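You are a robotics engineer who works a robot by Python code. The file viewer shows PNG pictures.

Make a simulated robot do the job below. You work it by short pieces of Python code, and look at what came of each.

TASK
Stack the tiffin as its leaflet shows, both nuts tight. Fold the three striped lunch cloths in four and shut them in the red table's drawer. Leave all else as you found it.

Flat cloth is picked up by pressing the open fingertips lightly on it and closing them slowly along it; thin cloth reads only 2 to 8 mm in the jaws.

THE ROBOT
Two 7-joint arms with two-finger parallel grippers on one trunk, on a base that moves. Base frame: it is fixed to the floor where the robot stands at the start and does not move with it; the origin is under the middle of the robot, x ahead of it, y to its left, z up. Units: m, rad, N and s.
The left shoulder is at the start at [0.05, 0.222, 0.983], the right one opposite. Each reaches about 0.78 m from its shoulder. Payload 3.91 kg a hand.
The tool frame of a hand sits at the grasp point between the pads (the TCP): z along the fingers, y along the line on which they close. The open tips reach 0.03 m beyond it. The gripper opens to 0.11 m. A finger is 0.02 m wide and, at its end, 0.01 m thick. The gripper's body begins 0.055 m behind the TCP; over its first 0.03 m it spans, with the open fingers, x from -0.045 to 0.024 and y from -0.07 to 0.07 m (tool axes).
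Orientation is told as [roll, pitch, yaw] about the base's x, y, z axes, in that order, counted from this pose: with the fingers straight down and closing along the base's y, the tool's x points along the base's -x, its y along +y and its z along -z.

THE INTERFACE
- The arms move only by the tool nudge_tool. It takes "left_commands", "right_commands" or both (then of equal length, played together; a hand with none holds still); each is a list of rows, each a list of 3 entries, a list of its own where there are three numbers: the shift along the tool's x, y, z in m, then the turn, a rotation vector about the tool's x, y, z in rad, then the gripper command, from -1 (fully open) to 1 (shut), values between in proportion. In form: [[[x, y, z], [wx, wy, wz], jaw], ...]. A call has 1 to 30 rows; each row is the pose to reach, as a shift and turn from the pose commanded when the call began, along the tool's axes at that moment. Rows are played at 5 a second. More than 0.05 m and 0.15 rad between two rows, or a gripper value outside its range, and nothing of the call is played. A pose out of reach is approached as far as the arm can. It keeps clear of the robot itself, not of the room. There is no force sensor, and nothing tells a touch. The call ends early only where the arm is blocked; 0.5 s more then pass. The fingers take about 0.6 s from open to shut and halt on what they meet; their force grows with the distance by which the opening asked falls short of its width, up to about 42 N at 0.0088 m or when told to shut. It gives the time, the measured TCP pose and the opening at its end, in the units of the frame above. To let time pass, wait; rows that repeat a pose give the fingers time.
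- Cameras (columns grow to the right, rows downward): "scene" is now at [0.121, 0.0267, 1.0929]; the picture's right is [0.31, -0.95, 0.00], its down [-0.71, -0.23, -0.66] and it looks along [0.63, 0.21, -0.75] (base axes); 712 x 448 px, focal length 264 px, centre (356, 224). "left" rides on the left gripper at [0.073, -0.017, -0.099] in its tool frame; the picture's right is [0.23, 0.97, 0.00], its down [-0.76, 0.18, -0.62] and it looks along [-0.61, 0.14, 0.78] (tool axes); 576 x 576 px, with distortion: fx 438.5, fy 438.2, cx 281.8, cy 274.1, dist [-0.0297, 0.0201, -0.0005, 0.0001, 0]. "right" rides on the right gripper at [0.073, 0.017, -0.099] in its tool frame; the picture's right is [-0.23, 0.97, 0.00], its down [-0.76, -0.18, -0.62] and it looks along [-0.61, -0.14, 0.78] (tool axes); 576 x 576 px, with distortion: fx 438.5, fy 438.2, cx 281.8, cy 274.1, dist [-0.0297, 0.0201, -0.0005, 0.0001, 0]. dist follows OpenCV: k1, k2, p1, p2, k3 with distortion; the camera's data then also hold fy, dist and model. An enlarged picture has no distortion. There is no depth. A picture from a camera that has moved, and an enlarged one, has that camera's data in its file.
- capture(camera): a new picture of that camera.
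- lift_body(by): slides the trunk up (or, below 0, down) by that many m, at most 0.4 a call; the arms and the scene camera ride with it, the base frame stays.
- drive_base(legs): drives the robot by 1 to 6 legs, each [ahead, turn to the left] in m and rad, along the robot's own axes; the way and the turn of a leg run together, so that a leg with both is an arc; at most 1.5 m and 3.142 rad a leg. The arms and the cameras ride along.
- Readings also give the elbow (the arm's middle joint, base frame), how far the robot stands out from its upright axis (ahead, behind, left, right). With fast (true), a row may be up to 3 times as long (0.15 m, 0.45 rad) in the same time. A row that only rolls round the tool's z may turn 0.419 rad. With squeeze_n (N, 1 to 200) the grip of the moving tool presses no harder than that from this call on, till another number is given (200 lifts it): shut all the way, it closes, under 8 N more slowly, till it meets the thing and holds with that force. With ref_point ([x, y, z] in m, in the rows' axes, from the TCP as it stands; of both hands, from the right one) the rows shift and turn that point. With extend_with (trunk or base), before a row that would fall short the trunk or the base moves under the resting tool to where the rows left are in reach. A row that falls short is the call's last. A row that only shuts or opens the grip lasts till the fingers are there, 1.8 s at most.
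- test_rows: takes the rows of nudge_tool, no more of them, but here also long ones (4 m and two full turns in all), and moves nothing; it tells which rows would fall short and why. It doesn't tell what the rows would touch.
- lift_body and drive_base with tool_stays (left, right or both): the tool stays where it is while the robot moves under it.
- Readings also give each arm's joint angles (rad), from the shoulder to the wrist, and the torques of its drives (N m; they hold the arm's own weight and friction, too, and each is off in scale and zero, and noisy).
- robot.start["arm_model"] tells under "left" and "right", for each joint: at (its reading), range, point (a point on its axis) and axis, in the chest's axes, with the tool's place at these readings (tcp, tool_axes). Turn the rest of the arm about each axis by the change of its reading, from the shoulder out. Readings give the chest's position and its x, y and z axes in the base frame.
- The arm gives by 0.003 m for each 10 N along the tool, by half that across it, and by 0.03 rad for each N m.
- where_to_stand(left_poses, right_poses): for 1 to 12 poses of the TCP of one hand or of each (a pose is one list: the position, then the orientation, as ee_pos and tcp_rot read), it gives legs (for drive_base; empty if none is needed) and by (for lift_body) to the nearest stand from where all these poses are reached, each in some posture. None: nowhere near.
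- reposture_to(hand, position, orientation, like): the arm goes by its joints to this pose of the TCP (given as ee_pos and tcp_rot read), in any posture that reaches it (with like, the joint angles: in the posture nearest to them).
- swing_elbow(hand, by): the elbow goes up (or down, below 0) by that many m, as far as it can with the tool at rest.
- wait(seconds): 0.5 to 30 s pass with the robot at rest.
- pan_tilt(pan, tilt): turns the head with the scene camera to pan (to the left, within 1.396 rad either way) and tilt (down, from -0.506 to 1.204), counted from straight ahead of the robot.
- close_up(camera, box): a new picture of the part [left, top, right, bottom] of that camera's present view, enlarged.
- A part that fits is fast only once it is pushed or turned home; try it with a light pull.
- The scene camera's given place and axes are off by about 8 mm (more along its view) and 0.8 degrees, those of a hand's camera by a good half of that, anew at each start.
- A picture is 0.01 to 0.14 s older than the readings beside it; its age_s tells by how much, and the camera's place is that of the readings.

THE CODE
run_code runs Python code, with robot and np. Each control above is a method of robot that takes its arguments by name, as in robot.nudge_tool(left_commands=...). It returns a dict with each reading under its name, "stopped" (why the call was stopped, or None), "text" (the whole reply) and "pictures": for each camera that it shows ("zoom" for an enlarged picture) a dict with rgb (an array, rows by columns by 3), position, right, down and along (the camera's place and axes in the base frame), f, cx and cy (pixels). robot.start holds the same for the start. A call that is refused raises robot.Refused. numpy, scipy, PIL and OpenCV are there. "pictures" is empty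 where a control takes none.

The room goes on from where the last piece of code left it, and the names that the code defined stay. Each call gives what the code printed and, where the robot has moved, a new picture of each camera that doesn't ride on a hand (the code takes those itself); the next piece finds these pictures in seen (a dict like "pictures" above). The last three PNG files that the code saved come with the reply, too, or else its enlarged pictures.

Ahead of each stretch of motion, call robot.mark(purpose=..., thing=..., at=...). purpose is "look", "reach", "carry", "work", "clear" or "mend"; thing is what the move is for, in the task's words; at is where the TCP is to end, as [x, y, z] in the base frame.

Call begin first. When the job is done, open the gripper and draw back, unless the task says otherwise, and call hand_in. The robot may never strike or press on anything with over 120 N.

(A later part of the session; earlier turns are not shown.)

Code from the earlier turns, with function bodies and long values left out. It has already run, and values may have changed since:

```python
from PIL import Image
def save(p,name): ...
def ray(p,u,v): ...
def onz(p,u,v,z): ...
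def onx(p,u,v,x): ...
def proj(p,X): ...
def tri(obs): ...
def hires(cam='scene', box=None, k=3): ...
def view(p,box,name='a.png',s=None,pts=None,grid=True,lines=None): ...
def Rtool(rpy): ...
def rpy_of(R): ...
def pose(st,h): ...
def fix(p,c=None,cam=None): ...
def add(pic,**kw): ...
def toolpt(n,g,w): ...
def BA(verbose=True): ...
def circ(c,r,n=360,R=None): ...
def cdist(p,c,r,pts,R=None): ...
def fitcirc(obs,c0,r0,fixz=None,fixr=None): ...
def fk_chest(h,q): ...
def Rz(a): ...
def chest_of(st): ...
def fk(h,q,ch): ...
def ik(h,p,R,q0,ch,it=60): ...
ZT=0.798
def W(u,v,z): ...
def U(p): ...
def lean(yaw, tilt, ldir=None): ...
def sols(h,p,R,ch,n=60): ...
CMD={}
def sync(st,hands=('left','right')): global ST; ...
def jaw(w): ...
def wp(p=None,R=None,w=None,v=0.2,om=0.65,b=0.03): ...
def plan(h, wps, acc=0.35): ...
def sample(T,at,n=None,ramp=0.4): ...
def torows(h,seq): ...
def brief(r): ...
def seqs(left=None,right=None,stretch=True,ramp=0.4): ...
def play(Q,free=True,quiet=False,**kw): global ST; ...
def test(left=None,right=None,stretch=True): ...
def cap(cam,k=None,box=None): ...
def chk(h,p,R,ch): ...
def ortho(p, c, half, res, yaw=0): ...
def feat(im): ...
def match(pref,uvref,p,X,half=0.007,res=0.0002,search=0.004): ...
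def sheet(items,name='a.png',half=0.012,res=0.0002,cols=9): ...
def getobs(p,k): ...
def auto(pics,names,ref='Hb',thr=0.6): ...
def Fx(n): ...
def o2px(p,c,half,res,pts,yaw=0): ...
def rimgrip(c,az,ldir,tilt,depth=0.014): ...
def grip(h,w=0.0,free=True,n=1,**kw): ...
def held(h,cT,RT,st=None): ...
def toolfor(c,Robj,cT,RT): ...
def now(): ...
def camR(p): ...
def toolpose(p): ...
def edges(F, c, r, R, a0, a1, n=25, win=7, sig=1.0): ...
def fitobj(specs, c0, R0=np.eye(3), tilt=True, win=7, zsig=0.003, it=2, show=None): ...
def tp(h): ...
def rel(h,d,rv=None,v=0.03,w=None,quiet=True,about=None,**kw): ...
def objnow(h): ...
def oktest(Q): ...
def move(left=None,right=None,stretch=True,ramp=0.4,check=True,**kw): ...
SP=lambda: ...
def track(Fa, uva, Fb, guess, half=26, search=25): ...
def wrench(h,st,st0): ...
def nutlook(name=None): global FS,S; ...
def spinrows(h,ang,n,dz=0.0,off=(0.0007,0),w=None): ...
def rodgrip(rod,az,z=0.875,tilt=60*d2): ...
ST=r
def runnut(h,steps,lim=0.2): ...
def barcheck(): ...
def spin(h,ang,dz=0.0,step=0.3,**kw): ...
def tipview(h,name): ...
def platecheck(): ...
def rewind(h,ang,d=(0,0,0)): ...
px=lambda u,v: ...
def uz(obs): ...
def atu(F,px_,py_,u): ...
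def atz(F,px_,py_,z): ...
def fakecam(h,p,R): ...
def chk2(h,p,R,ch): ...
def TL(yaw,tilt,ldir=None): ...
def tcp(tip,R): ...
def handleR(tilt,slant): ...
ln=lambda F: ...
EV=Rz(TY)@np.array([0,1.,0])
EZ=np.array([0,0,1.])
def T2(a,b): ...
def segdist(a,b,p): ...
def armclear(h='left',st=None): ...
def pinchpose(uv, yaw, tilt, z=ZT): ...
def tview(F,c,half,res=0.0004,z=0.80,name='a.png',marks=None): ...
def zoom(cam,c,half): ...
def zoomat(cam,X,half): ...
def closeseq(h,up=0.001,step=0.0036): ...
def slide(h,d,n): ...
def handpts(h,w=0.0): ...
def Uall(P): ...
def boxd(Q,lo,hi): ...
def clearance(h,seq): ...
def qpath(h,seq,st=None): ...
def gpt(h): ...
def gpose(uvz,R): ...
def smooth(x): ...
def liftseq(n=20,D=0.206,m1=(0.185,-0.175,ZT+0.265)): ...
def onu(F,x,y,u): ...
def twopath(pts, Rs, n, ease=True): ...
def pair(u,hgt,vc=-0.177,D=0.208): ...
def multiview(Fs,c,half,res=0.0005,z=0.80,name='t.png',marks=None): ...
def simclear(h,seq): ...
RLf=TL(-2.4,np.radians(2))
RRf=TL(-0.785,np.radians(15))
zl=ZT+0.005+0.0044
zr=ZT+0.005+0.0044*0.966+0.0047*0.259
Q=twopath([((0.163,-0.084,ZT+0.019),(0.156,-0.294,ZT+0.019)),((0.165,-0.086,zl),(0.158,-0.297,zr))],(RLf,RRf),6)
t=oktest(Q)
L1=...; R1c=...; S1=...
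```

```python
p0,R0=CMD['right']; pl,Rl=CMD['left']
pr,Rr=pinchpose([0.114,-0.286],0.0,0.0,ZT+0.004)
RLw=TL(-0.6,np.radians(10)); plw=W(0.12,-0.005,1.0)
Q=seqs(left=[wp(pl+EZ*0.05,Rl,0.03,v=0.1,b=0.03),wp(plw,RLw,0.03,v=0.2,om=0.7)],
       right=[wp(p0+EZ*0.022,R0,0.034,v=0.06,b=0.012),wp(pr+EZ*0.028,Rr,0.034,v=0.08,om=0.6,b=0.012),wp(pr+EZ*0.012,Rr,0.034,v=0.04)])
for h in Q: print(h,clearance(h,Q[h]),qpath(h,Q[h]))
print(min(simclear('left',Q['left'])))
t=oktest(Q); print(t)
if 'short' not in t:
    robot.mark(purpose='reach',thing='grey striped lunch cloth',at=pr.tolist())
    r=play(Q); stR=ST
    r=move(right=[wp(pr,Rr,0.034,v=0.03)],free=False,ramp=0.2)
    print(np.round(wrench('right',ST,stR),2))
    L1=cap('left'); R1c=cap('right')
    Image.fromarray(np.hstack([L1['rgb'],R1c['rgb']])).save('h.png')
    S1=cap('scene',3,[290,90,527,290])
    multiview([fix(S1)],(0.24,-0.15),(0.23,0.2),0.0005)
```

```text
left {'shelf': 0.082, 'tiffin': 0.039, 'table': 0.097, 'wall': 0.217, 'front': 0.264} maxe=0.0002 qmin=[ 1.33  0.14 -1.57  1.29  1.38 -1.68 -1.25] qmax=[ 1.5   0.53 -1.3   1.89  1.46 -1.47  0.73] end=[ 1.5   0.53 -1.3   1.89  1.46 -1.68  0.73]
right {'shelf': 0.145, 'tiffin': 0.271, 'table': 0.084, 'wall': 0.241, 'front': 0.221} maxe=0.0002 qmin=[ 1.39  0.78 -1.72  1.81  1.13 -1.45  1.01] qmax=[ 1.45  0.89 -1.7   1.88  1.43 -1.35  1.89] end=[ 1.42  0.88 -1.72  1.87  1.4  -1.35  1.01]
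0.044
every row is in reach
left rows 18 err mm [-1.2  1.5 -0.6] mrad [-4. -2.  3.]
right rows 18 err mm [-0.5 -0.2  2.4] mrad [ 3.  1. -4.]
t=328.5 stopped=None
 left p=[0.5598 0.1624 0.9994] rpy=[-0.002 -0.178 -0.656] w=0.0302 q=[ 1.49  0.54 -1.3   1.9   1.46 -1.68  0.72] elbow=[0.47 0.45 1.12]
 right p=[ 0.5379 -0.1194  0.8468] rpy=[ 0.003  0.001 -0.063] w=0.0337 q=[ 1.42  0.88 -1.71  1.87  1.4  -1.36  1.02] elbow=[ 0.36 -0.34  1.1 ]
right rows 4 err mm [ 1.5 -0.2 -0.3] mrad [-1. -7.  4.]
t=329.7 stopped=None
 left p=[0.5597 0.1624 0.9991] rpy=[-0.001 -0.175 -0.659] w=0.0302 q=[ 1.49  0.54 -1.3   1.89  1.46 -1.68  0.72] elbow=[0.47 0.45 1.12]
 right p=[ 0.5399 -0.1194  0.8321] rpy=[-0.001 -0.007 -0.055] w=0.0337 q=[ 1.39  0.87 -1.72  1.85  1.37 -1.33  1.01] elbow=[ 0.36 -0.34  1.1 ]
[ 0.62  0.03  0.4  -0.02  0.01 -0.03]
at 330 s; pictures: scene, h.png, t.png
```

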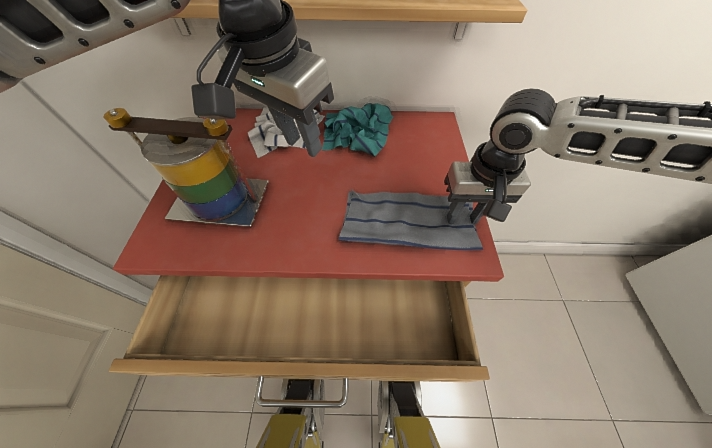

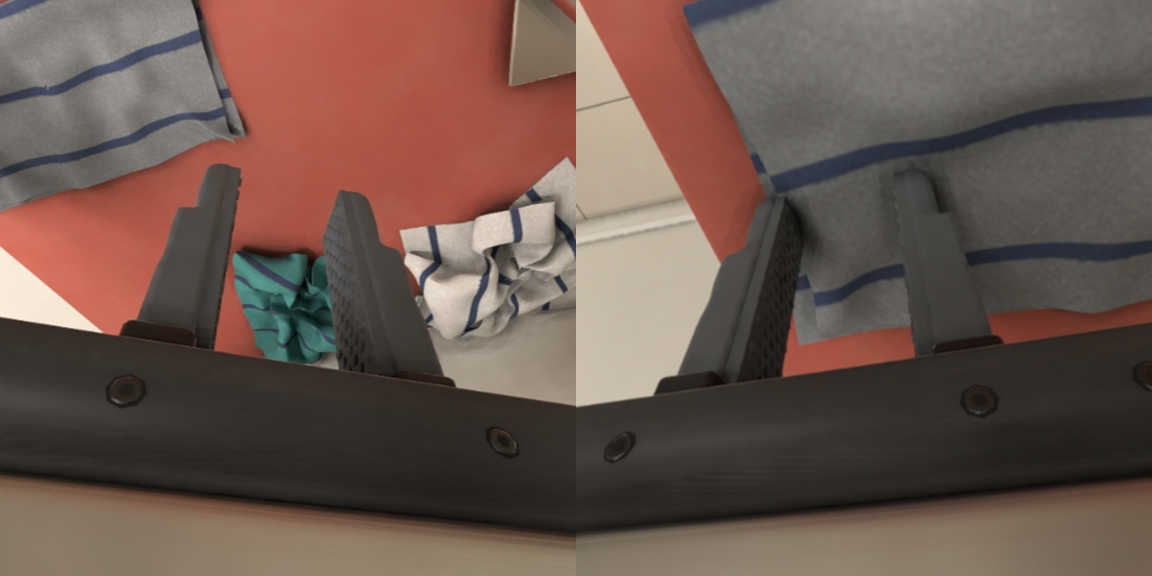

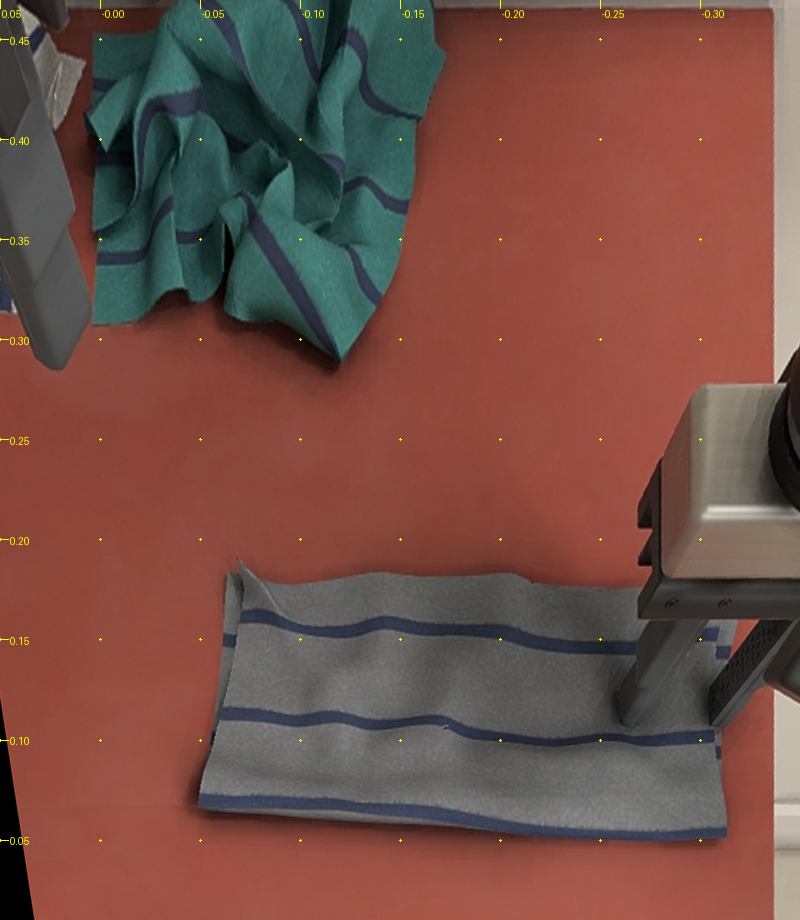

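```python
ZR=zoom('right',(250,210),110); save(ZR,'z.png')
ZS=zoom('scene',(465,222),37.4); save(ZS,'z2.png')
```

```text
at 330 s; pictures: z.png, z2.png
```

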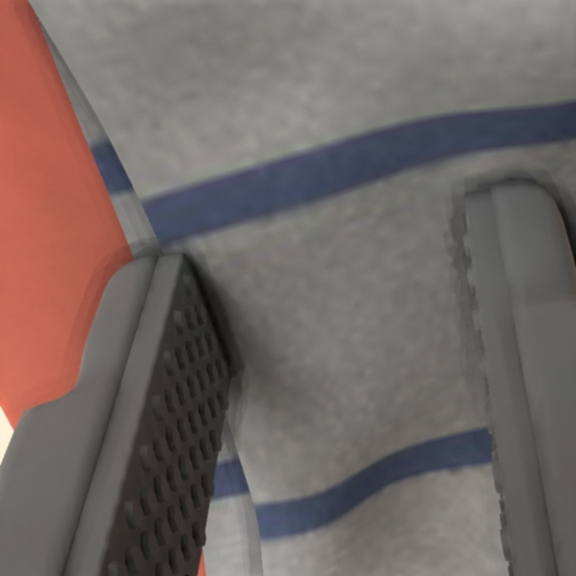

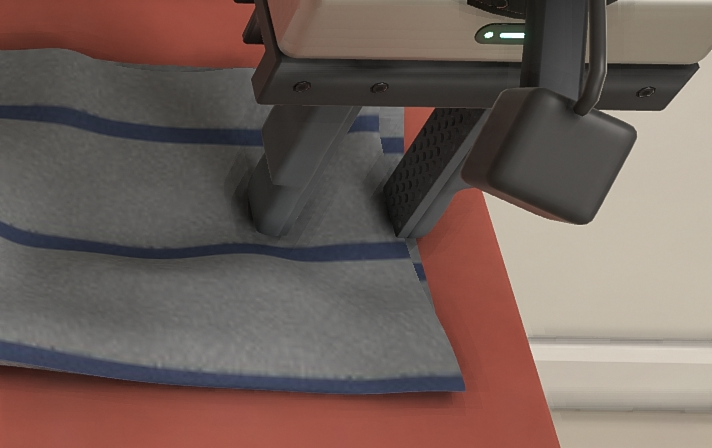

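```python
r=rel('right',-EZ*0.0025+EV*0.001,v=0.02,quiet=False)
Fw=wrench('right',ST,stR); print(np.round(Fw,2))
if 2.5<Fw[2]<14:
    r=play({'right':closeseq('right',up=0.0005)},free=False)
    print(np.round(wrench('right',ST,stR),2))
ZR=zoom('right',(280,200),200); save(ZR,'z.png')
ZS=zoom('scene',(415,222),55); save(ZS,'z2.png')
```

```text
right rows 2 err mm [ 1.  -0.4  3.1] mrad [-3. -7.  2.]
t=330.3 stopped=None
 left p=[0.5596 0.1624 0.9992] rpy=[-0.001 -0.176 -0.659] w=0.0302 q=[ 1.49  0.54 -1.3   1.89  1.46 -1.68  0.72] elbow=[0.47 0.45 1.12]
 right p=[ 0.5395 -0.1186  0.833 ] rpy=[-0.003 -0.007 -0.057] w=0.0337 q=[ 1.39  0.87 -1.72  1.85  1.37 -1.33  1.02] elbow=[ 0.36 -0.34  1.1 ]
[-1.28 -0.71  9.72 -0.03  0.02 -0.12]
right rows 9 err mm [2.1 0.  1.2] mrad [ -2. -10.   5.]
t=338.6 stopped=None
 left p=[0.5596 0.1626 0.9992] rpy=[-0.001 -0.176 -0.659] w=0.0302 q=[ 1.49  0.54 -1.3   1.89  1.46 -1.68  0.72] elbow=[0.47 0.45 1.12]
 right p=[ 0.5406 -0.1182  0.8316] rpy=[-0.001 -0.01  -0.054] w=0.0018 q=[ 1.41  0.86 -1.75  1.85  1.38 -1.31  1.02] elbow=[ 0.36 -0.34  1.1 ]
[-0.05  1.16  9.05 -0.07  0.    0.  ]
at 339 s; pictures: scene, z.png, z2.png
```

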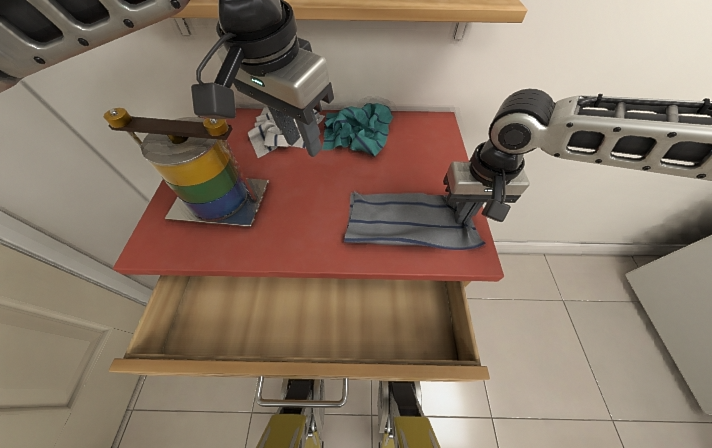

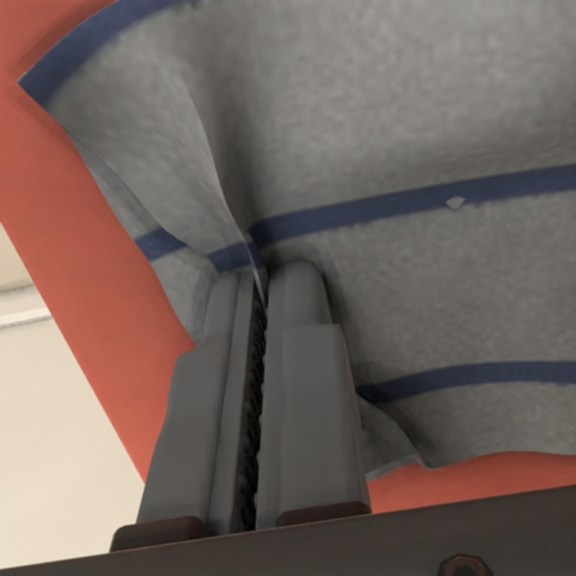

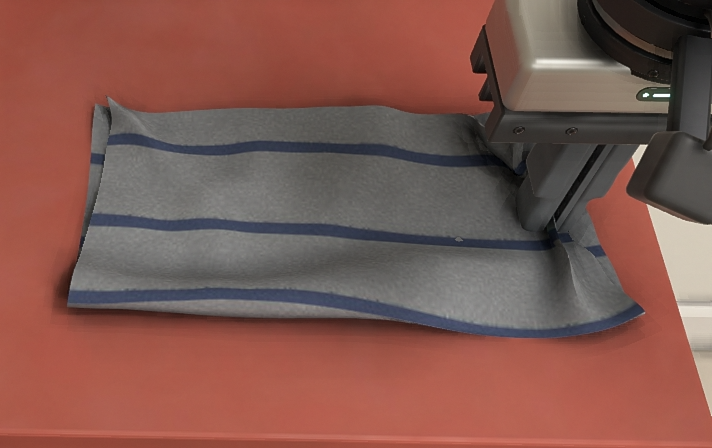

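```python
S2=cap('scene',6,[420,185,500,260]); R2c=cap('right',2)
multiview([fix(S2),fix(R2c)],(0.115,-0.27),(0.075,0.075),0.0003)
ZL=zoom('left',(60,130),130); save(ZL,'z.png')
save(S2,'z2.png')
```

```text
at 339 s; pictures: t.png, z.png, z2.png
```

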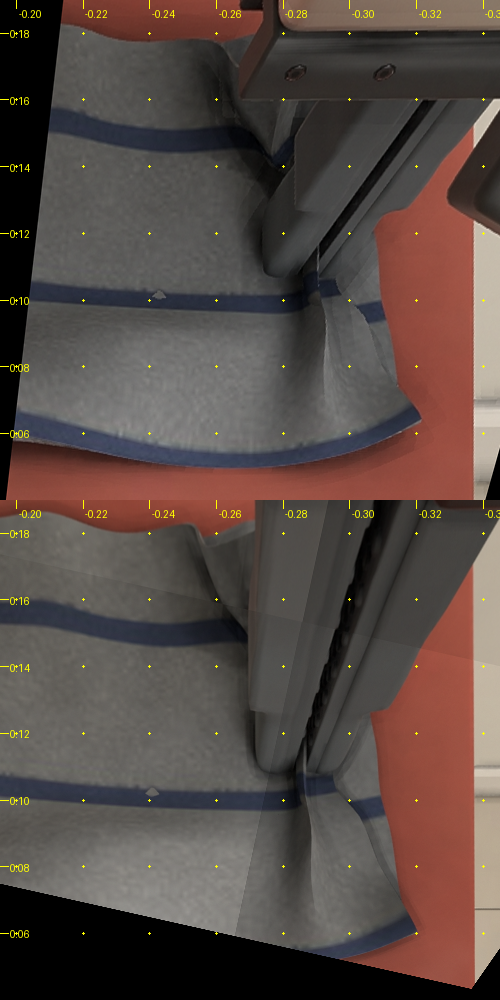

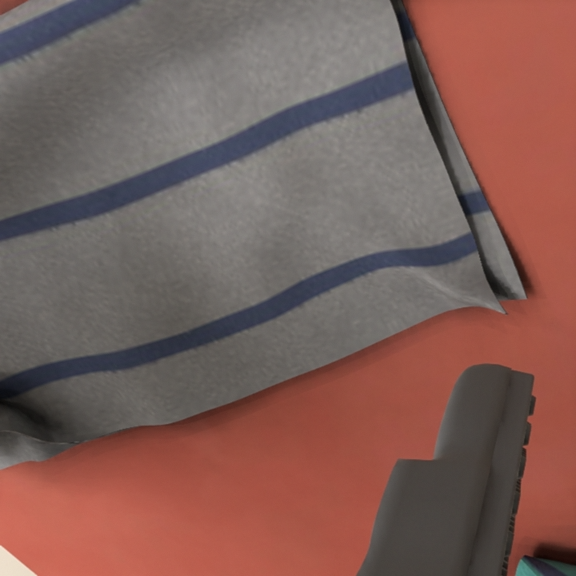

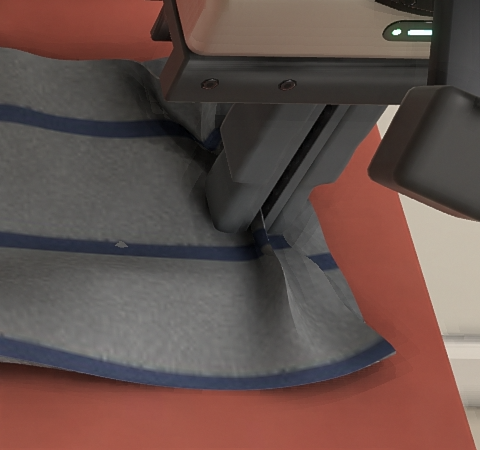

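```python
Fs=fix(cap('scene'))
for xy in ((625,274),(712,428),(712,242)):
    print(xy,[np.round(atz(Fs,*xy,z),2) for z in (0,0.4,0.85)])
for xy in ((503,277),(456,112)): print(np.round(atz(Fs,*xy,ZT),4))
def sideR(phi,yaw=0.0): return TL(yaw,np.radians(phi),-np.pi/2)
for phi in (45,55,65):
    R=sideR(phi); p=W(0.115,-0.35,0.80)-0.0304*R[:,2]; print(phi,chk2('right',p,R,chest_of(ST)))
    print(qpath('right',seqs(right=[wp(p,R,0.05)])['right']))
ZS=zoom('scene',(490,250),45); save(ZS,'z2.png')
```

```text
(625, 274) [array([ 0.36, -1.42,  0.  ]), array([ 0.18, -0.98,  0.4 ]), array([-0.01, -0.49,  0.85])]
(712, 428) [array([-0.25, -1.42,  0.  ]), array([-0.23, -0.98,  0.4 ]), array([-0.2 , -0.49,  0.85])]
(712, 242) [array([ 0.55, -1.99,  0.  ]), array([ 0.31, -1.37,  0.4 ]), array([ 0.05, -0.67,  0.85])]
[-0.     -0.3354  0.798 ]
[ 0.469  -0.3433  0.798 ]
45 e=0.000 q=[ 1.04  1.2  -1.47  1.48  2.28 -1.07 -0.09] elbow(u,v,z)=[-0.14 -0.57  1.07]
maxe=0.0002 qmin=[ 1.08  0.89 -1.74  1.48  1.4  -1.29 -0.1 ] qmax=[ 1.4   1.2  -1.52  1.85  2.3  -1.    0.99] end=[ 1.08  1.2  -1.52  1.48  2.3  -1.06 -0.1 ]
55 e=0.000 q=[ 0.94  1.16 -1.41  1.34  2.48 -1.16 -0.29] elbow(u,v,z)=[-0.14 -0.56  1.06]
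maxe=0.0001 qmin=[ 0.98  0.89 -1.74  1.34  1.4  -1.29 -0.3 ] qmax=[ 1.4   1.18 -1.47  1.85  2.51 -0.99  0.99] end=[ 0.98  1.16 -1.47  1.34  2.51 -1.15 -0.3 ]
65 e=0.000 q=[ 0.85  1.1  -1.35  1.19  2.65 -1.29 -0.44] elbow(u,v,z)=[-0.14 -0.55  1.04]
maxe=0.0001 qmin=[ 0.89  0.89 -1.74  1.19  1.4  -1.29 -0.46] qmax=[ 1.4   1.17 -1.42  1.85  2.68 -0.98  0.99] end=[ 0.89  1.1  -1.42  1.19  2.68 -1.28 -0.46]
at 339 s; pictures: z2.png
```

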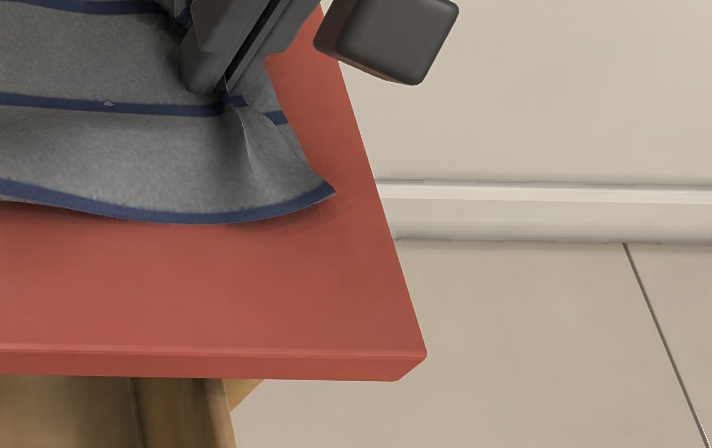

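```python
p0,R0=CMD['right']
p1=p0+EZ*0.006-EV*0.048
Rs=sideR(55); ph=W(0.115,-0.405,0.815)-0.0304*Rs[:,2]
robot.mark(purpose='work',thing='grey striped lunch cloth',at=p1.tolist())
r=move(right=[wp(p0+EZ*0.006,R0,0.0,v=0.03,b=0.004),wp(p1,R0,0.0,v=0.06)],ramp=0.3)
S2=cap('scene',3,[340,150,577,299]); 
robot.mark(purpose='reach',thing='grey striped lunch cloth',at=(W(0.115,-0.35,0.80)-0.0304*Rs[:,2]).tolist())
p1,R1=CMD['right']
k=wp(p1+EZ*0.006,R1,0.04,v=0.03,b=0.003); k['wv']=0.05
r=move(right=[k,wp(p1+EZ*0.03-EV*0.015,sideR(8),0.05,v=0.08,b=0.015),wp(ph+EZ*0.015,sideR(48),0.06,v=0.12,om=0.65,b=0.015),wp(ph,Rs,0.06,v=0.06)],ramp=0.3)
S3=cap('scene',3,[340,150,577,299]); R1c=cap('right'); save(R1c,'r.png')
multiview([fix(S2),fix(S3)],(0.115,-0.25),(0.085,0.17),0.0004)
```

```text
right rows 7 err mm [-0.6  0.7 -1.1] mrad [-0. -8.  5.]
t=340.3 stopped=None
 left p=[0.5599 0.1624 0.9991] rpy=[-0.001 -0.175 -0.659] w=0.0302 q=[ 1.49  0.54 -1.3   1.89  1.46 -1.68  0.72] elbow=[0.47 0.45 1.12]
 right p=[ 0.5351 -0.1654  0.8353] rpy=[ 0.    -0.008 -0.054] w=0.0018 q=[ 1.41  0.99 -1.74  1.86  1.4  -1.31  0.89] elbow=[ 0.33 -0.36  1.1 ]
right rows 14 err mm [ 1.  -0.8  1.2] mrad [-1.  2. -1.]
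t=343.9 stopped=None
 left p=[0.5607 0.1639 0.9999] rpy=[-0.001 -0.175 -0.659] w=0.0302 q=[ 1.49  0.55 -1.31  1.89  1.46 -1.67  0.72] elbow=[0.47 0.46 1.12]
 right p=[ 0.532  -0.2637  0.8336] rpy=[ 0.959  0.002 -0.06 ] w=0.0598 q=[ 1.07  1.2  -1.55  1.2   2.58 -1.3  -0.39] elbow=[ 0.27 -0.38  1.07]
at 344 s; pictures: scene, r.png, t.png
```

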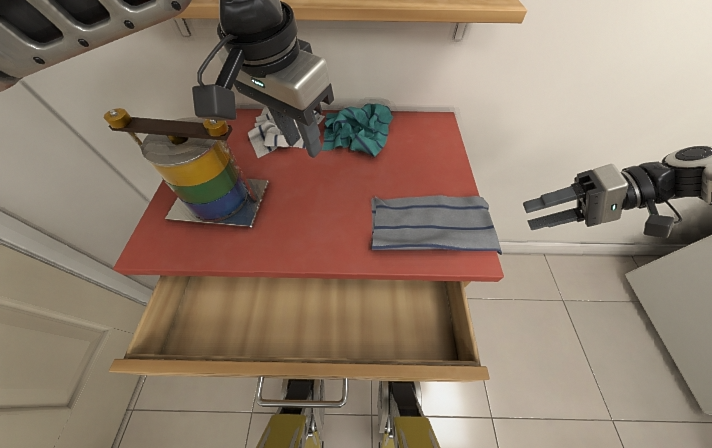

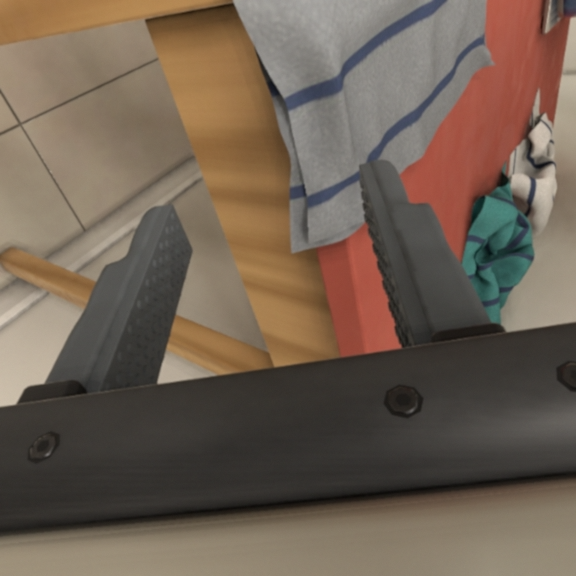

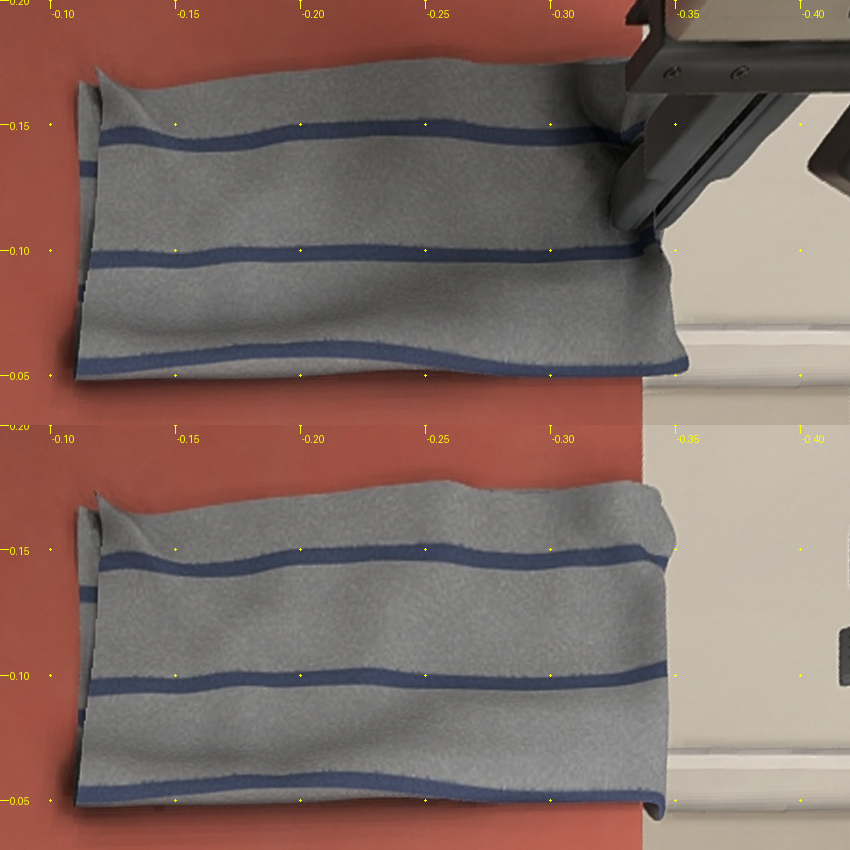

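```python
ZR=zoom('right',(305,135),135); save(ZR,'z.png')
ZS=zoom('scene',(490,225),37.4); save(ZS,'z2.png')
print(np.round(U(ZR['position']),3))
```

```text
[ 0.043 -0.498  0.905]
at 344 s; pictures: z.png, z2.png
```

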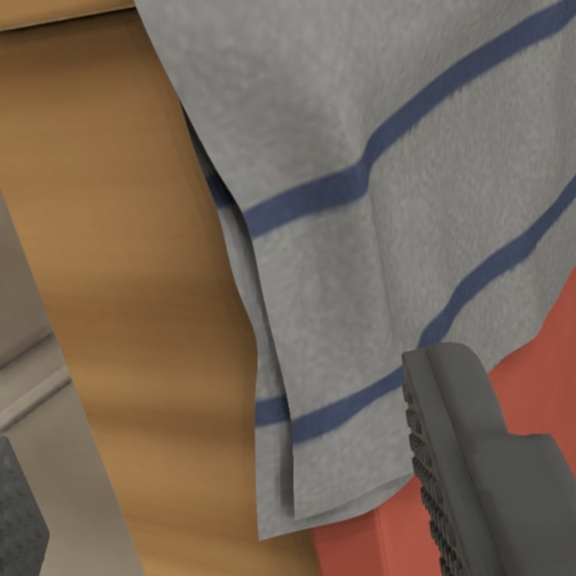

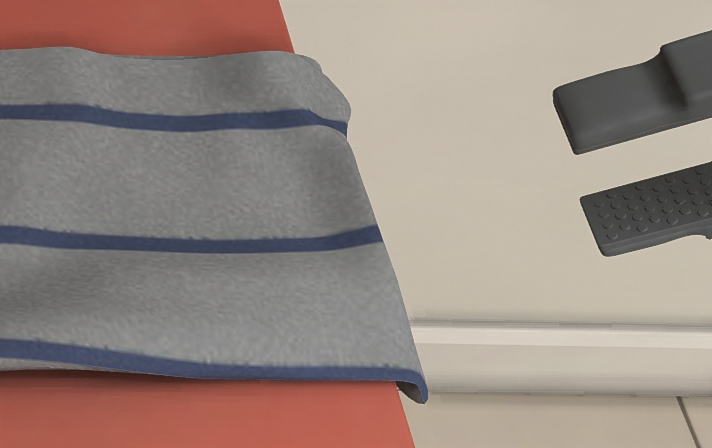

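```python
for name,xy,us in (('top 2nd stripe end',(250,222),(0.094,0.099,0.104)),('top 2nd mid',(310,197),(0.099,)),('top 2nd bend',(362,178),(0.099,)),('top 2nd on table',(440,88),(0.097,)),
                   ('low 2nd end',(214,195),(0.083,0.088,0.093)),('top 1st end',(294,432),(0.14,0.146)),('low 1st end',(256,412),(0.134,0.14)),('low corner',(260,538),(0.168,0.175)),('top corner',(293,519),(0.168,0.175))):
    print(name,[np.round(onu(ZR,*xy,u),4).tolist() for u in us])
R2c=fix(R1c)
print('table edge', [np.round(atz(ZR,*xy,ZT),4) for xy in ((376,515),(388,574))], [np.round(atz(ZR,*xy,0.777),4) for xy in ((312,535),(321,574))])
X,e=tri([(ZR,362,178),(ZS,382,233)]); print(np.round(U(X),4),e)
```

```text
top 2nd stripe end [[0.094, -0.3686, 0.8018], [0.099, -0.3559, 0.7917], [0.104, -0.3432, 0.7815]]
top 2nd mid [[0.099, -0.3437, 0.7978]]
top 2nd bend [[0.099, -0.3342, 0.8041]]
top 2nd on table [[0.097, -0.2828, 0.7965]]
low 2nd end [[0.083, -0.3861, 0.81], [0.088, -0.372, 0.7981], [0.093, -0.358, 0.7863]]
top 1st end [[0.14, -0.3641, 0.7976], [0.146, -0.3558, 0.791]]
low 1st end [[0.134, -0.3674, 0.7916], [0.14, -0.3588, 0.7841]]
low corner [[0.168, -0.3685, 0.7845], [0.175, -0.3613, 0.7778]]
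top corner [[0.168, -0.3597, 0.7882], [0.175, -0.3519, 0.7816]]
table edge [array([ 0.1789, -0.3397,  0.798 ]), array([ 0.1989, -0.3388,  0.798 ])] [array([ 0.1897, -0.3403,  0.777 ]), array([ 0.2036, -0.3401,  0.777 ])]
[ 0.0966 -0.3418  0.809 ] [0.0003, 0.0003]
at 344 s; pictures: none, as the robot has not moved
```

```python
def lowtip(u,v,z,phi,w):
    # pose with the lower finger's pad edge at (u,v,z)
    R=sideR(phi); return W(u,v,z)+R[:,1]*w/2-0.0304*R[:,2],R,w
print(np.round(sideR(75)[:,1],2))
for phi in (70,75,80,85):
    p,R,w=lowtip(0.112,-0.343,0.770,phi,0.055)
    Q=seqs(right=[wp(*lowtip(0.112,-0.37,0.772,phi,0.055),v=0.08),wp(p,R,w,v=0.05)])
    print(phi,qpath('right',Q['right']),oktest(Q))
```

```text
[0.02 0.26 0.97]
70 maxe=0.0002 qmin=[ 0.91  1.07 -1.54  1.08  2.6  -1.37 -0.56] qmax=[ 1.06  1.19 -1.51  1.19  2.82 -1.28 -0.41] end=[ 0.91  1.07 -1.51  1.16  2.82 -1.28 -0.55] every row is in reach
75 maxe=0.0002 qmin=[ 0.82  1.02 -1.54  0.98  2.6  -1.47 -0.59] qmax=[ 1.06  1.19 -1.41  1.18  2.84 -1.31 -0.41] end=[ 0.82  1.02 -1.41  1.06  2.84 -1.38 -0.58] every row is in reach
80 maxe=0.0002 qmin=[ 0.74  0.96 -1.54  0.86  2.6  -1.58 -0.61] qmax=[ 1.06  1.19 -1.28  1.18  2.84 -1.31 -0.41] end=[ 0.74  0.96 -1.29  0.96  2.84 -1.49 -0.6 ] every row is in reach
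85 maxe=0.0002 qmin=[ 0.69  0.88 -1.54  0.75  2.61 -1.68 -0.62] qmax=[ 1.06  1.18 -1.2   1.18  2.84 -1.32 -0.42] end=[ 0.69  0.89 -1.2   0.84  2.84 -1.6  -0.61] every row is in reach
at 344 s; pictures: scene
```

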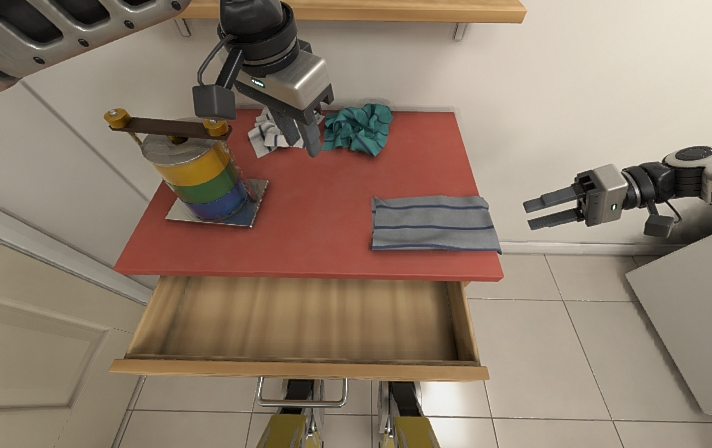

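```python
ZR0=ZR
r=move(right=[wp(*lowtip(0.112,-0.365,0.770,75,0.055),v=0.08)])
R1c=cap('right'); save(R1c,'r.png')
ZR=zoom('right',(250,200),130); save(ZR,'z.png')
```

```text
right rows 6 err mm [-0.3 -0.1  0.1] mrad [ 0.  5. -4.]
t=345.6 stopped=None
 left p=[0.5607 0.1638 1.    ] rpy=[-0.001 -0.175 -0.659] w=0.0302 q=[ 1.49  0.55 -1.31  1.89  1.46 -1.67  0.72] elbow=[0.47 0.46 1.12]
 right p=[ 0.5302 -0.2203  0.8045] rpy=[ 1.309  0.005 -0.063] w=0.0552 q=[ 0.72  1.   -1.2   0.98  2.72 -1.48 -0.54] elbow=[ 0.28 -0.36  1.01]
at 346 s; pictures: scene, r.png, z.png
```

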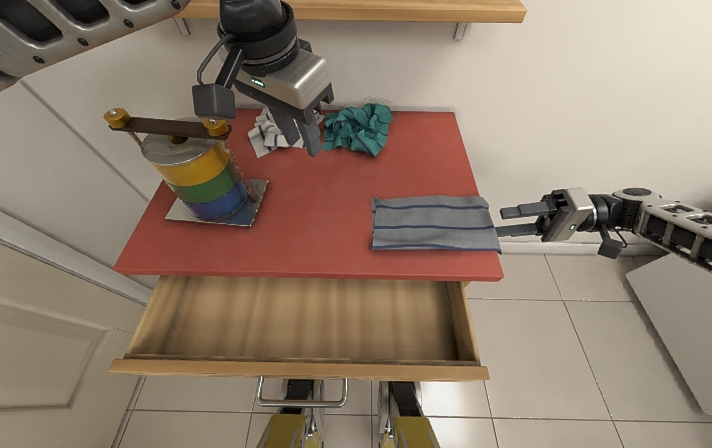

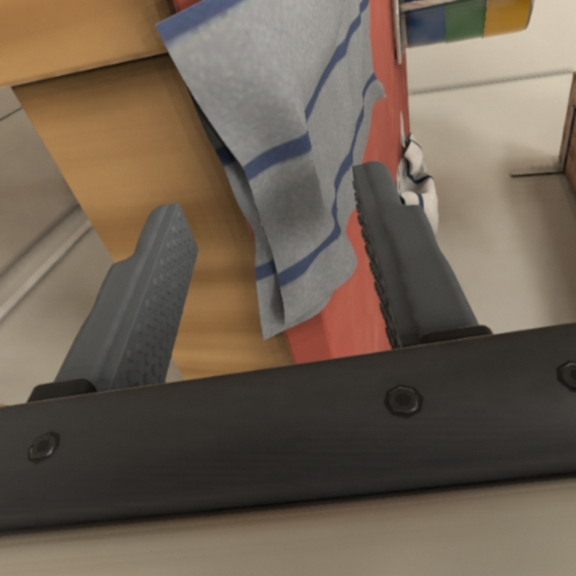

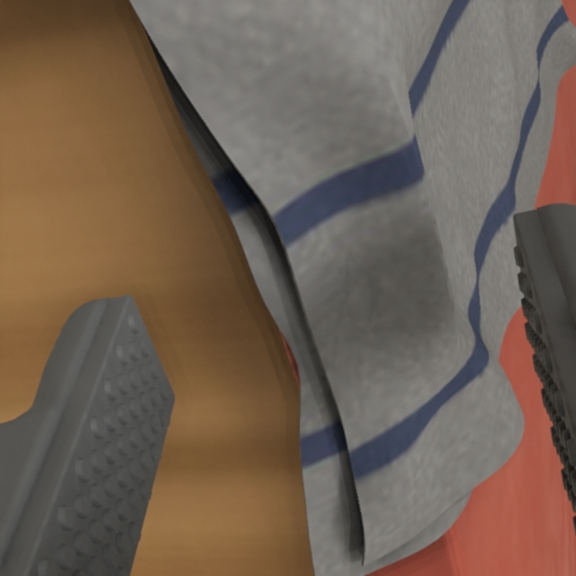

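```python
FR=fix(R1c)
for name,a_,b_ in (('top 2nd end',(250,222),(279,230)),('top 2nd ridge',(362,178),(419,158)),('low 2nd end',(214,195),(222,196)),('top 1st end',(294,432),(353,463)),('low 1st end',(256,412),(301,454)),('top corner',(293,519),(364,565))):
    X,e=tri([(ZR0,*a_),(ZR,*b_)]); print(name,np.round(U(X),4),e)
X,e=tri([(ZR0,260,538),(FR,263,339)]); print('low corner',np.round(U(X),4),e)
print('table lower edge',np.round(atz(ZR,297,378,0.777),4), 'cam',np.round(U(ZR['position']),3))
print('lower fingertip', np.round(onu(ZR,131,296,0.102),4))
```

```text
top 2nd end [ 0.0999 -0.3555  0.7909] [0.0007, 0.0007]
top 2nd ridge [ 0.0956 -0.3457  0.811 ] [0.0006, 0.0006]
low 2nd end [ 0.0948 -0.3538  0.7825] [0.0003, 0.0003]
top 1st end [ 0.1459 -0.356   0.7911] [0.0001, 0.0001]
low 1st end [ 0.1403 -0.3593  0.784 ] [0.0006, 0.0006]
top corner [ 0.1664 -0.3615  0.7897] [0.0, 0.0]
low corner [ 0.1743 -0.3623  0.7785] [0.0002, 0.0002]
table lower edge [ 0.1391 -0.3394  0.777 ] cam [ 0.041 -0.476  0.85 ]
lower fingertip [ 0.102  -0.3691  0.7711]
at 346 s; pictures: none, as the robot has not moved
```

```python
u_=0.110
r=move(right=[wp(*lowtip(u_,-0.343,0.770,75,0.055),v=0.04,b=0.003),wp(*lowtip(u_,-0.343,0.779,75,0.05),v=0.025,b=0.003),wp(*lowtip(u_,-0.350,0.790,75,0.042),v=0.025,b=0.004),
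              wp(*lowtip(u_,-0.350,0.800,75,0.034),v=0.025,b=0.003),wp(*lowtip(u_,-0.343,0.802,75,0.028),v=0.02)],ramp=0.3)
ZR=zoom('right',(270,200),150); save(ZR,'z.png')
ZS=zoom('scene',(490,225),37.4); save(ZS,'z2.png')
```

```text
right rows 11 err mm [ 0.1 -1.1 -0.6] mrad [-0. -6.  4.]
t=348.1 stopped=None
 left p=[0.5607 0.1639 1.    ] rpy=[-0.001 -0.175 -0.659] w=0.0302 q=[ 1.49  0.55 -1.3   1.89  1.46 -1.68  0.72] elbow=[0.47 0.46 1.12]
 right p=[ 0.5297 -0.2027  0.8228] rpy=[ 1.309 -0.006 -0.055] w=0.0290 q=[ 0.56  1.   -0.89  1.13  2.56 -1.45 -0.4 ] elbow=[ 0.26 -0.36  0.99]
at 348 s; pictures: scene, z.png, z2.png
```

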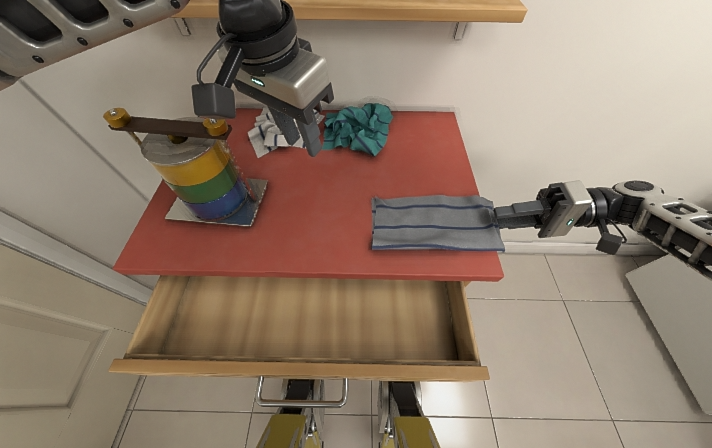

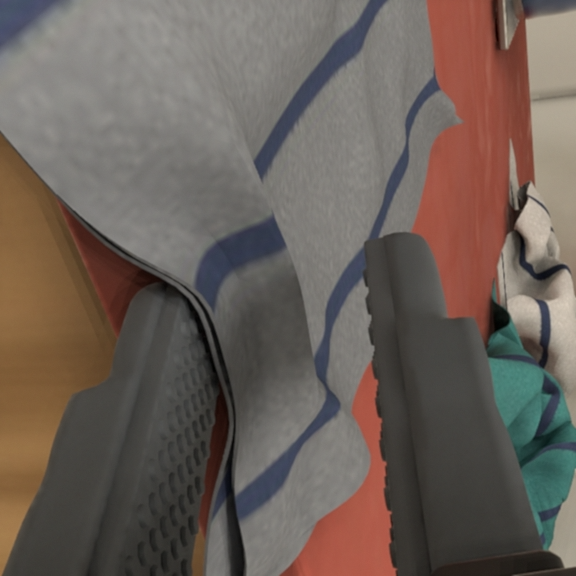

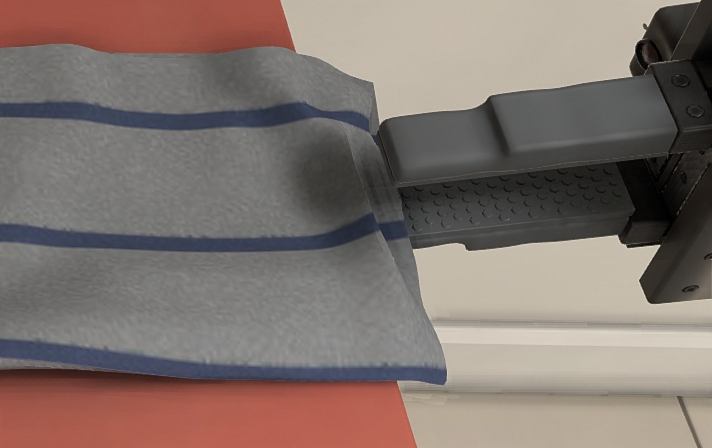

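```python
p,R=pose(ST,'right')
print('model upper tip',np.round(U(p+R@np.array([0.0097,0.0145,0.0304])),4),'lower tip',np.round(U(p+R@np.array([0.0097,-0.0145,0.0304])),4))
for name,a_,b_ in (('upper tip',(366,241),(398,187)),('ridge 2nd',(280,232),(375,220)),('end 2nd',(203,297),(407,230)),('ridge 1st',(333,405),(310,110))):
    X,e=tri([(ZR,*a_),(ZS,*b_)]); print(name,np.round(U(X),4),e)
ZR2=zoom('right',(235,225),55); save(ZR2,'z.png')
ZL=zoomat('left',W(0.11,-0.34,0.81),60); save(ZL,'z2.png')
```

```text
model upper tip [ 0.1003 -0.3368  0.8289] lower tip [ 0.1005 -0.3443  0.8009]
upper tip [ 0.0998 -0.338   0.8301] [0.0003, 0.0003]
ridge 2nd [ 0.0974 -0.3368  0.8153] [0.0004, 0.0004]
end 2nd [ 0.1001 -0.3519  0.8058] [0.0004, 0.0004]
ridge 1st [ 0.1416 -0.3282  0.8132] [0.0003, 0.0003]
at 348 s; pictures: z.png, z2.png
```

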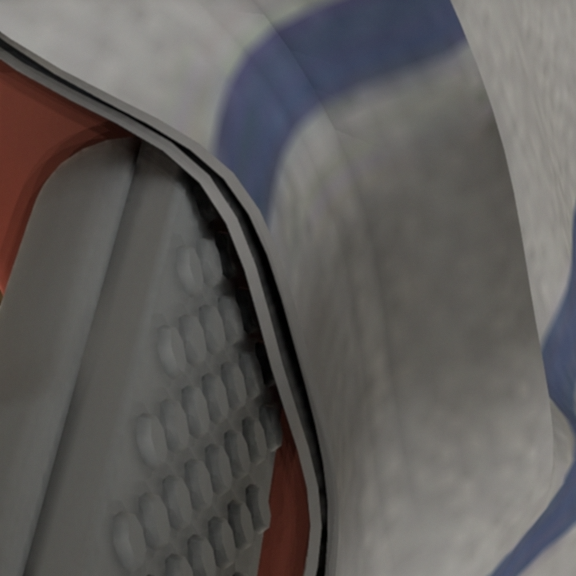

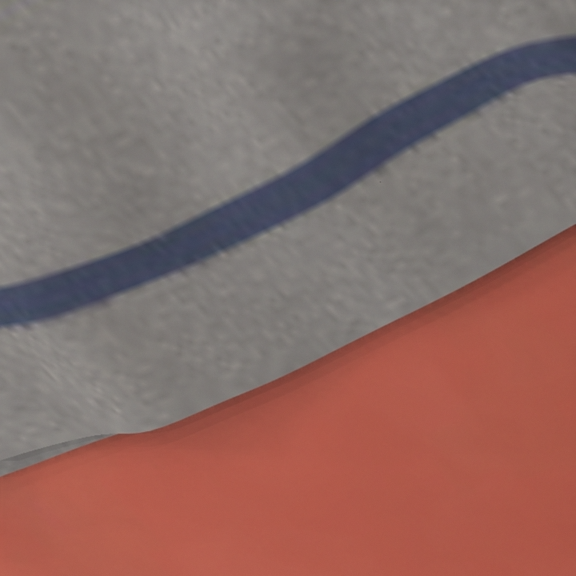

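```python
r=play({'right':[lowtip(u_,-0.3435,0.8025,75,w) for w in (0.023,0.018,0.013,0.008,0.004)]+[(lowtip(u_,-0.3435,0.8025,75,0.002)[0],sideR(75),0.0)]})
ZR=zoom('right',(270,200),110); save(ZR,'z.png')
ZS=zoom('scene',(490,225),37.4); save(ZS,'z2.png')
```

```text
right rows 6 err mm [-0.5  0.6 -0.7] mrad [-1.  1. -4.]
t=349.9 stopped=None
 left p=[0.5607 0.1639 1.    ] rpy=[-0.001 -0.175 -0.659] w=0.0302 q=[ 1.49  0.55 -1.3   1.89  1.46 -1.68  0.72] elbow=[0.47 0.46 1.12]
 right p=[ 0.5288 -0.2048  0.8106] rpy=[ 1.308  0.001 -0.063] w=0.0020 q=[ 0.55  0.98 -0.9   1.08  2.55 -1.46 -0.42] elbow=[ 0.26 -0.35  0.99]
at 350 s; pictures: scene, z.png, z2.png
```

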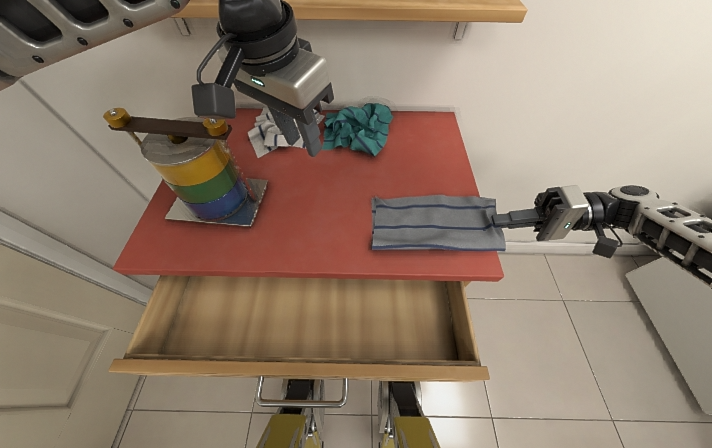

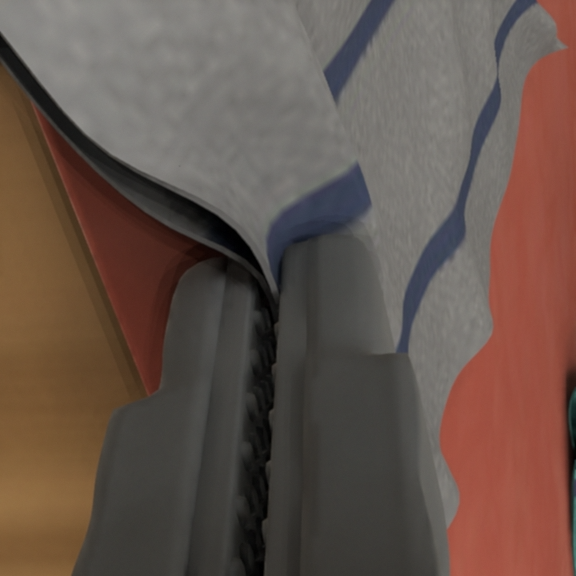

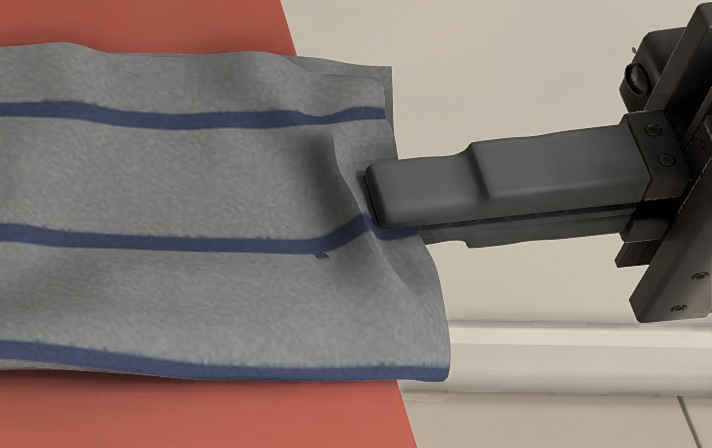

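```python
def tipw(u,v,z,phi,w=0.0,yaw=0.0,**kw):
    R=sideR(phi,yaw); return wp(W(u,v,z)-0.0304*R[:,2],R,w,**kw)
ZF=0.69
for vfree,phi in ((0.08,35),(0.08,20),(-0.075,25)):
  for ud in (-0.075,):
    lift=[tipw(0.11,-0.335,0.86,68,v=0.1),tipw(0.10,-0.22,1.04,45,v=0.2,b=0.06),tipw(0.02,vfree-0.1,1.07,phi,v=0.2,b=0.06),tipw(ud,vfree-0.01,1.07,phi,v=0.15)]
    lay=[tipw(ud,vfree-0.005,ZF+0.255,phi),tipw(ud,vfree+0.135,ZF+0.125,phi),tipw(ud,vfree+0.07,ZF+0.085,phi),tipw(ud,vfree+0.008,ZF+0.014,phi)]
    Q=seqs(right=lift+lay)
    print(vfree,phi,clearance('right',Q['right']),qpath('right',Q['right'])); print(oktest(Q))
```

```text
Traceback (most recent call last):
  File "code141", line 6, in <module>
    lift=[tipw(0.11,-0.335,0.86,68,v=0.1),tipw(0.10,-0.22,1.04,45,v=0.2,b=0.06),tipw(0.02,vfree-0.1,1.07,phi,v=0.2,b=0.06),tipw(ud,vfree-0.01,1.07,phi,v=0.15)]
          ~~~~^^^^^^^^^^^^^^^^^^^^^^^^^^^
TypeError: tipw() got multiple values for argument 'v'
at 350 s; pictures: none, as the robot has not moved
```

```python
def tipw(u,vv,z,phi,w=0.0,yaw=0.0,**kw):
    R=sideR(phi,yaw); return wp(W(u,vv,z)-0.0304*R[:,2],R,w,**kw)
for vfree,phi in ((0.08,35),(0.08,20),(-0.075,25)):
  for ud in (-0.075,):
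    lift=[tipw(0.11,-0.335,0.86,68,v=0.1),tipw(0.10,-0.22,1.04,45,v=0.2,b=0.06),tipw(0.02,vfree-0.1,1.07,phi,v=0.2,b=0.06),tipw(ud,vfree-0.01,1.07,phi,v=0.15)]
    lay=[tipw(ud,vfree-0.005,ZF+0.255,phi),tipw(ud,vfree+0.135,ZF+0.125,phi),tipw(ud,vfree+0.07,ZF+0.085,phi),tipw(ud,vfree+0.008,ZF+0.014,phi)]
    Q=seqs(right=lift+lay)
    print(vfree,phi,clearance('right',Q['right']),qpath('right',Q['right'])); print(oktest(Q))
```

```text
0.08 35 {'shelf': 0.166, 'tiffin': 0.121, 'table': 0.03, 'wall': 0.31, 'front': 0.032} maxe=0.0001 qmin=[ 0.55 -0.27 -2.    1.12  0.65 -1.44 -0.4 ] qmax=[ 1.66  1.23 -0.89  2.18  2.55 -0.71  2.12] end=[ 1.05  0.07 -2.    1.77  0.65 -0.71  2.09]
every row is in reach
0.08 20 {'shelf': 0.166, 'tiffin': 0.12, 'table': 0.03, 'wall': 0.31, 'front': 0.046} maxe=0.0201 qmin=[ 0.55 -0.38 -1.71  1.12  0.7  -1.55 -0.4 ] qmax=[ 1.77  1.23 -0.89  2.05  2.55 -1.15  2.08] end=[ 0.74 -0.01 -1.63  1.67  0.7  -1.27  1.69]
every row is in reach
-0.075 25 {'shelf': 0.166, 'tiffin': 0.146, 'table': 0.03, 'wall': 0.31, 'front': 0.042} maxe=0.0015 qmin=[ 0.55  0.14 -1.94  1.12  0.68 -1.58 -0.4 ] qmax=[ 1.65  1.23 -0.89  2.49  2.55 -0.9   2.01] end=[ 1.01  0.53 -1.94  2.11  0.68 -0.9   1.83]
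every row is in reach
at 350 s; pictures: scene
```

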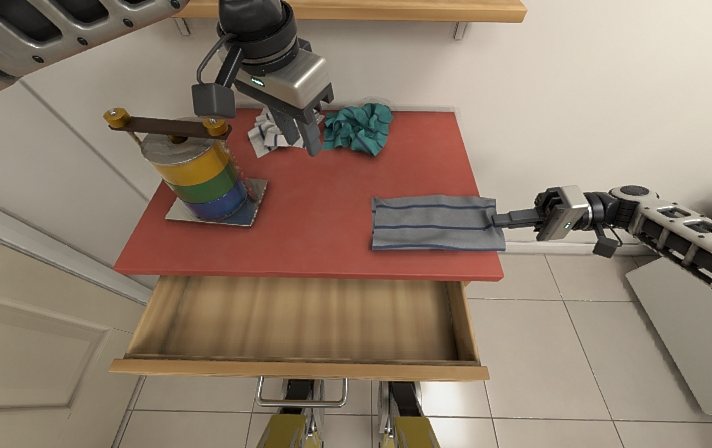

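```python
ZL=zoom('left',(285,305),70); save(ZL,'z.png')
ZS=zoom('scene',(357,130),37.4); save(ZS,'z2.png')
```

```text
at 350 s; pictures: z.png, z2.png
```

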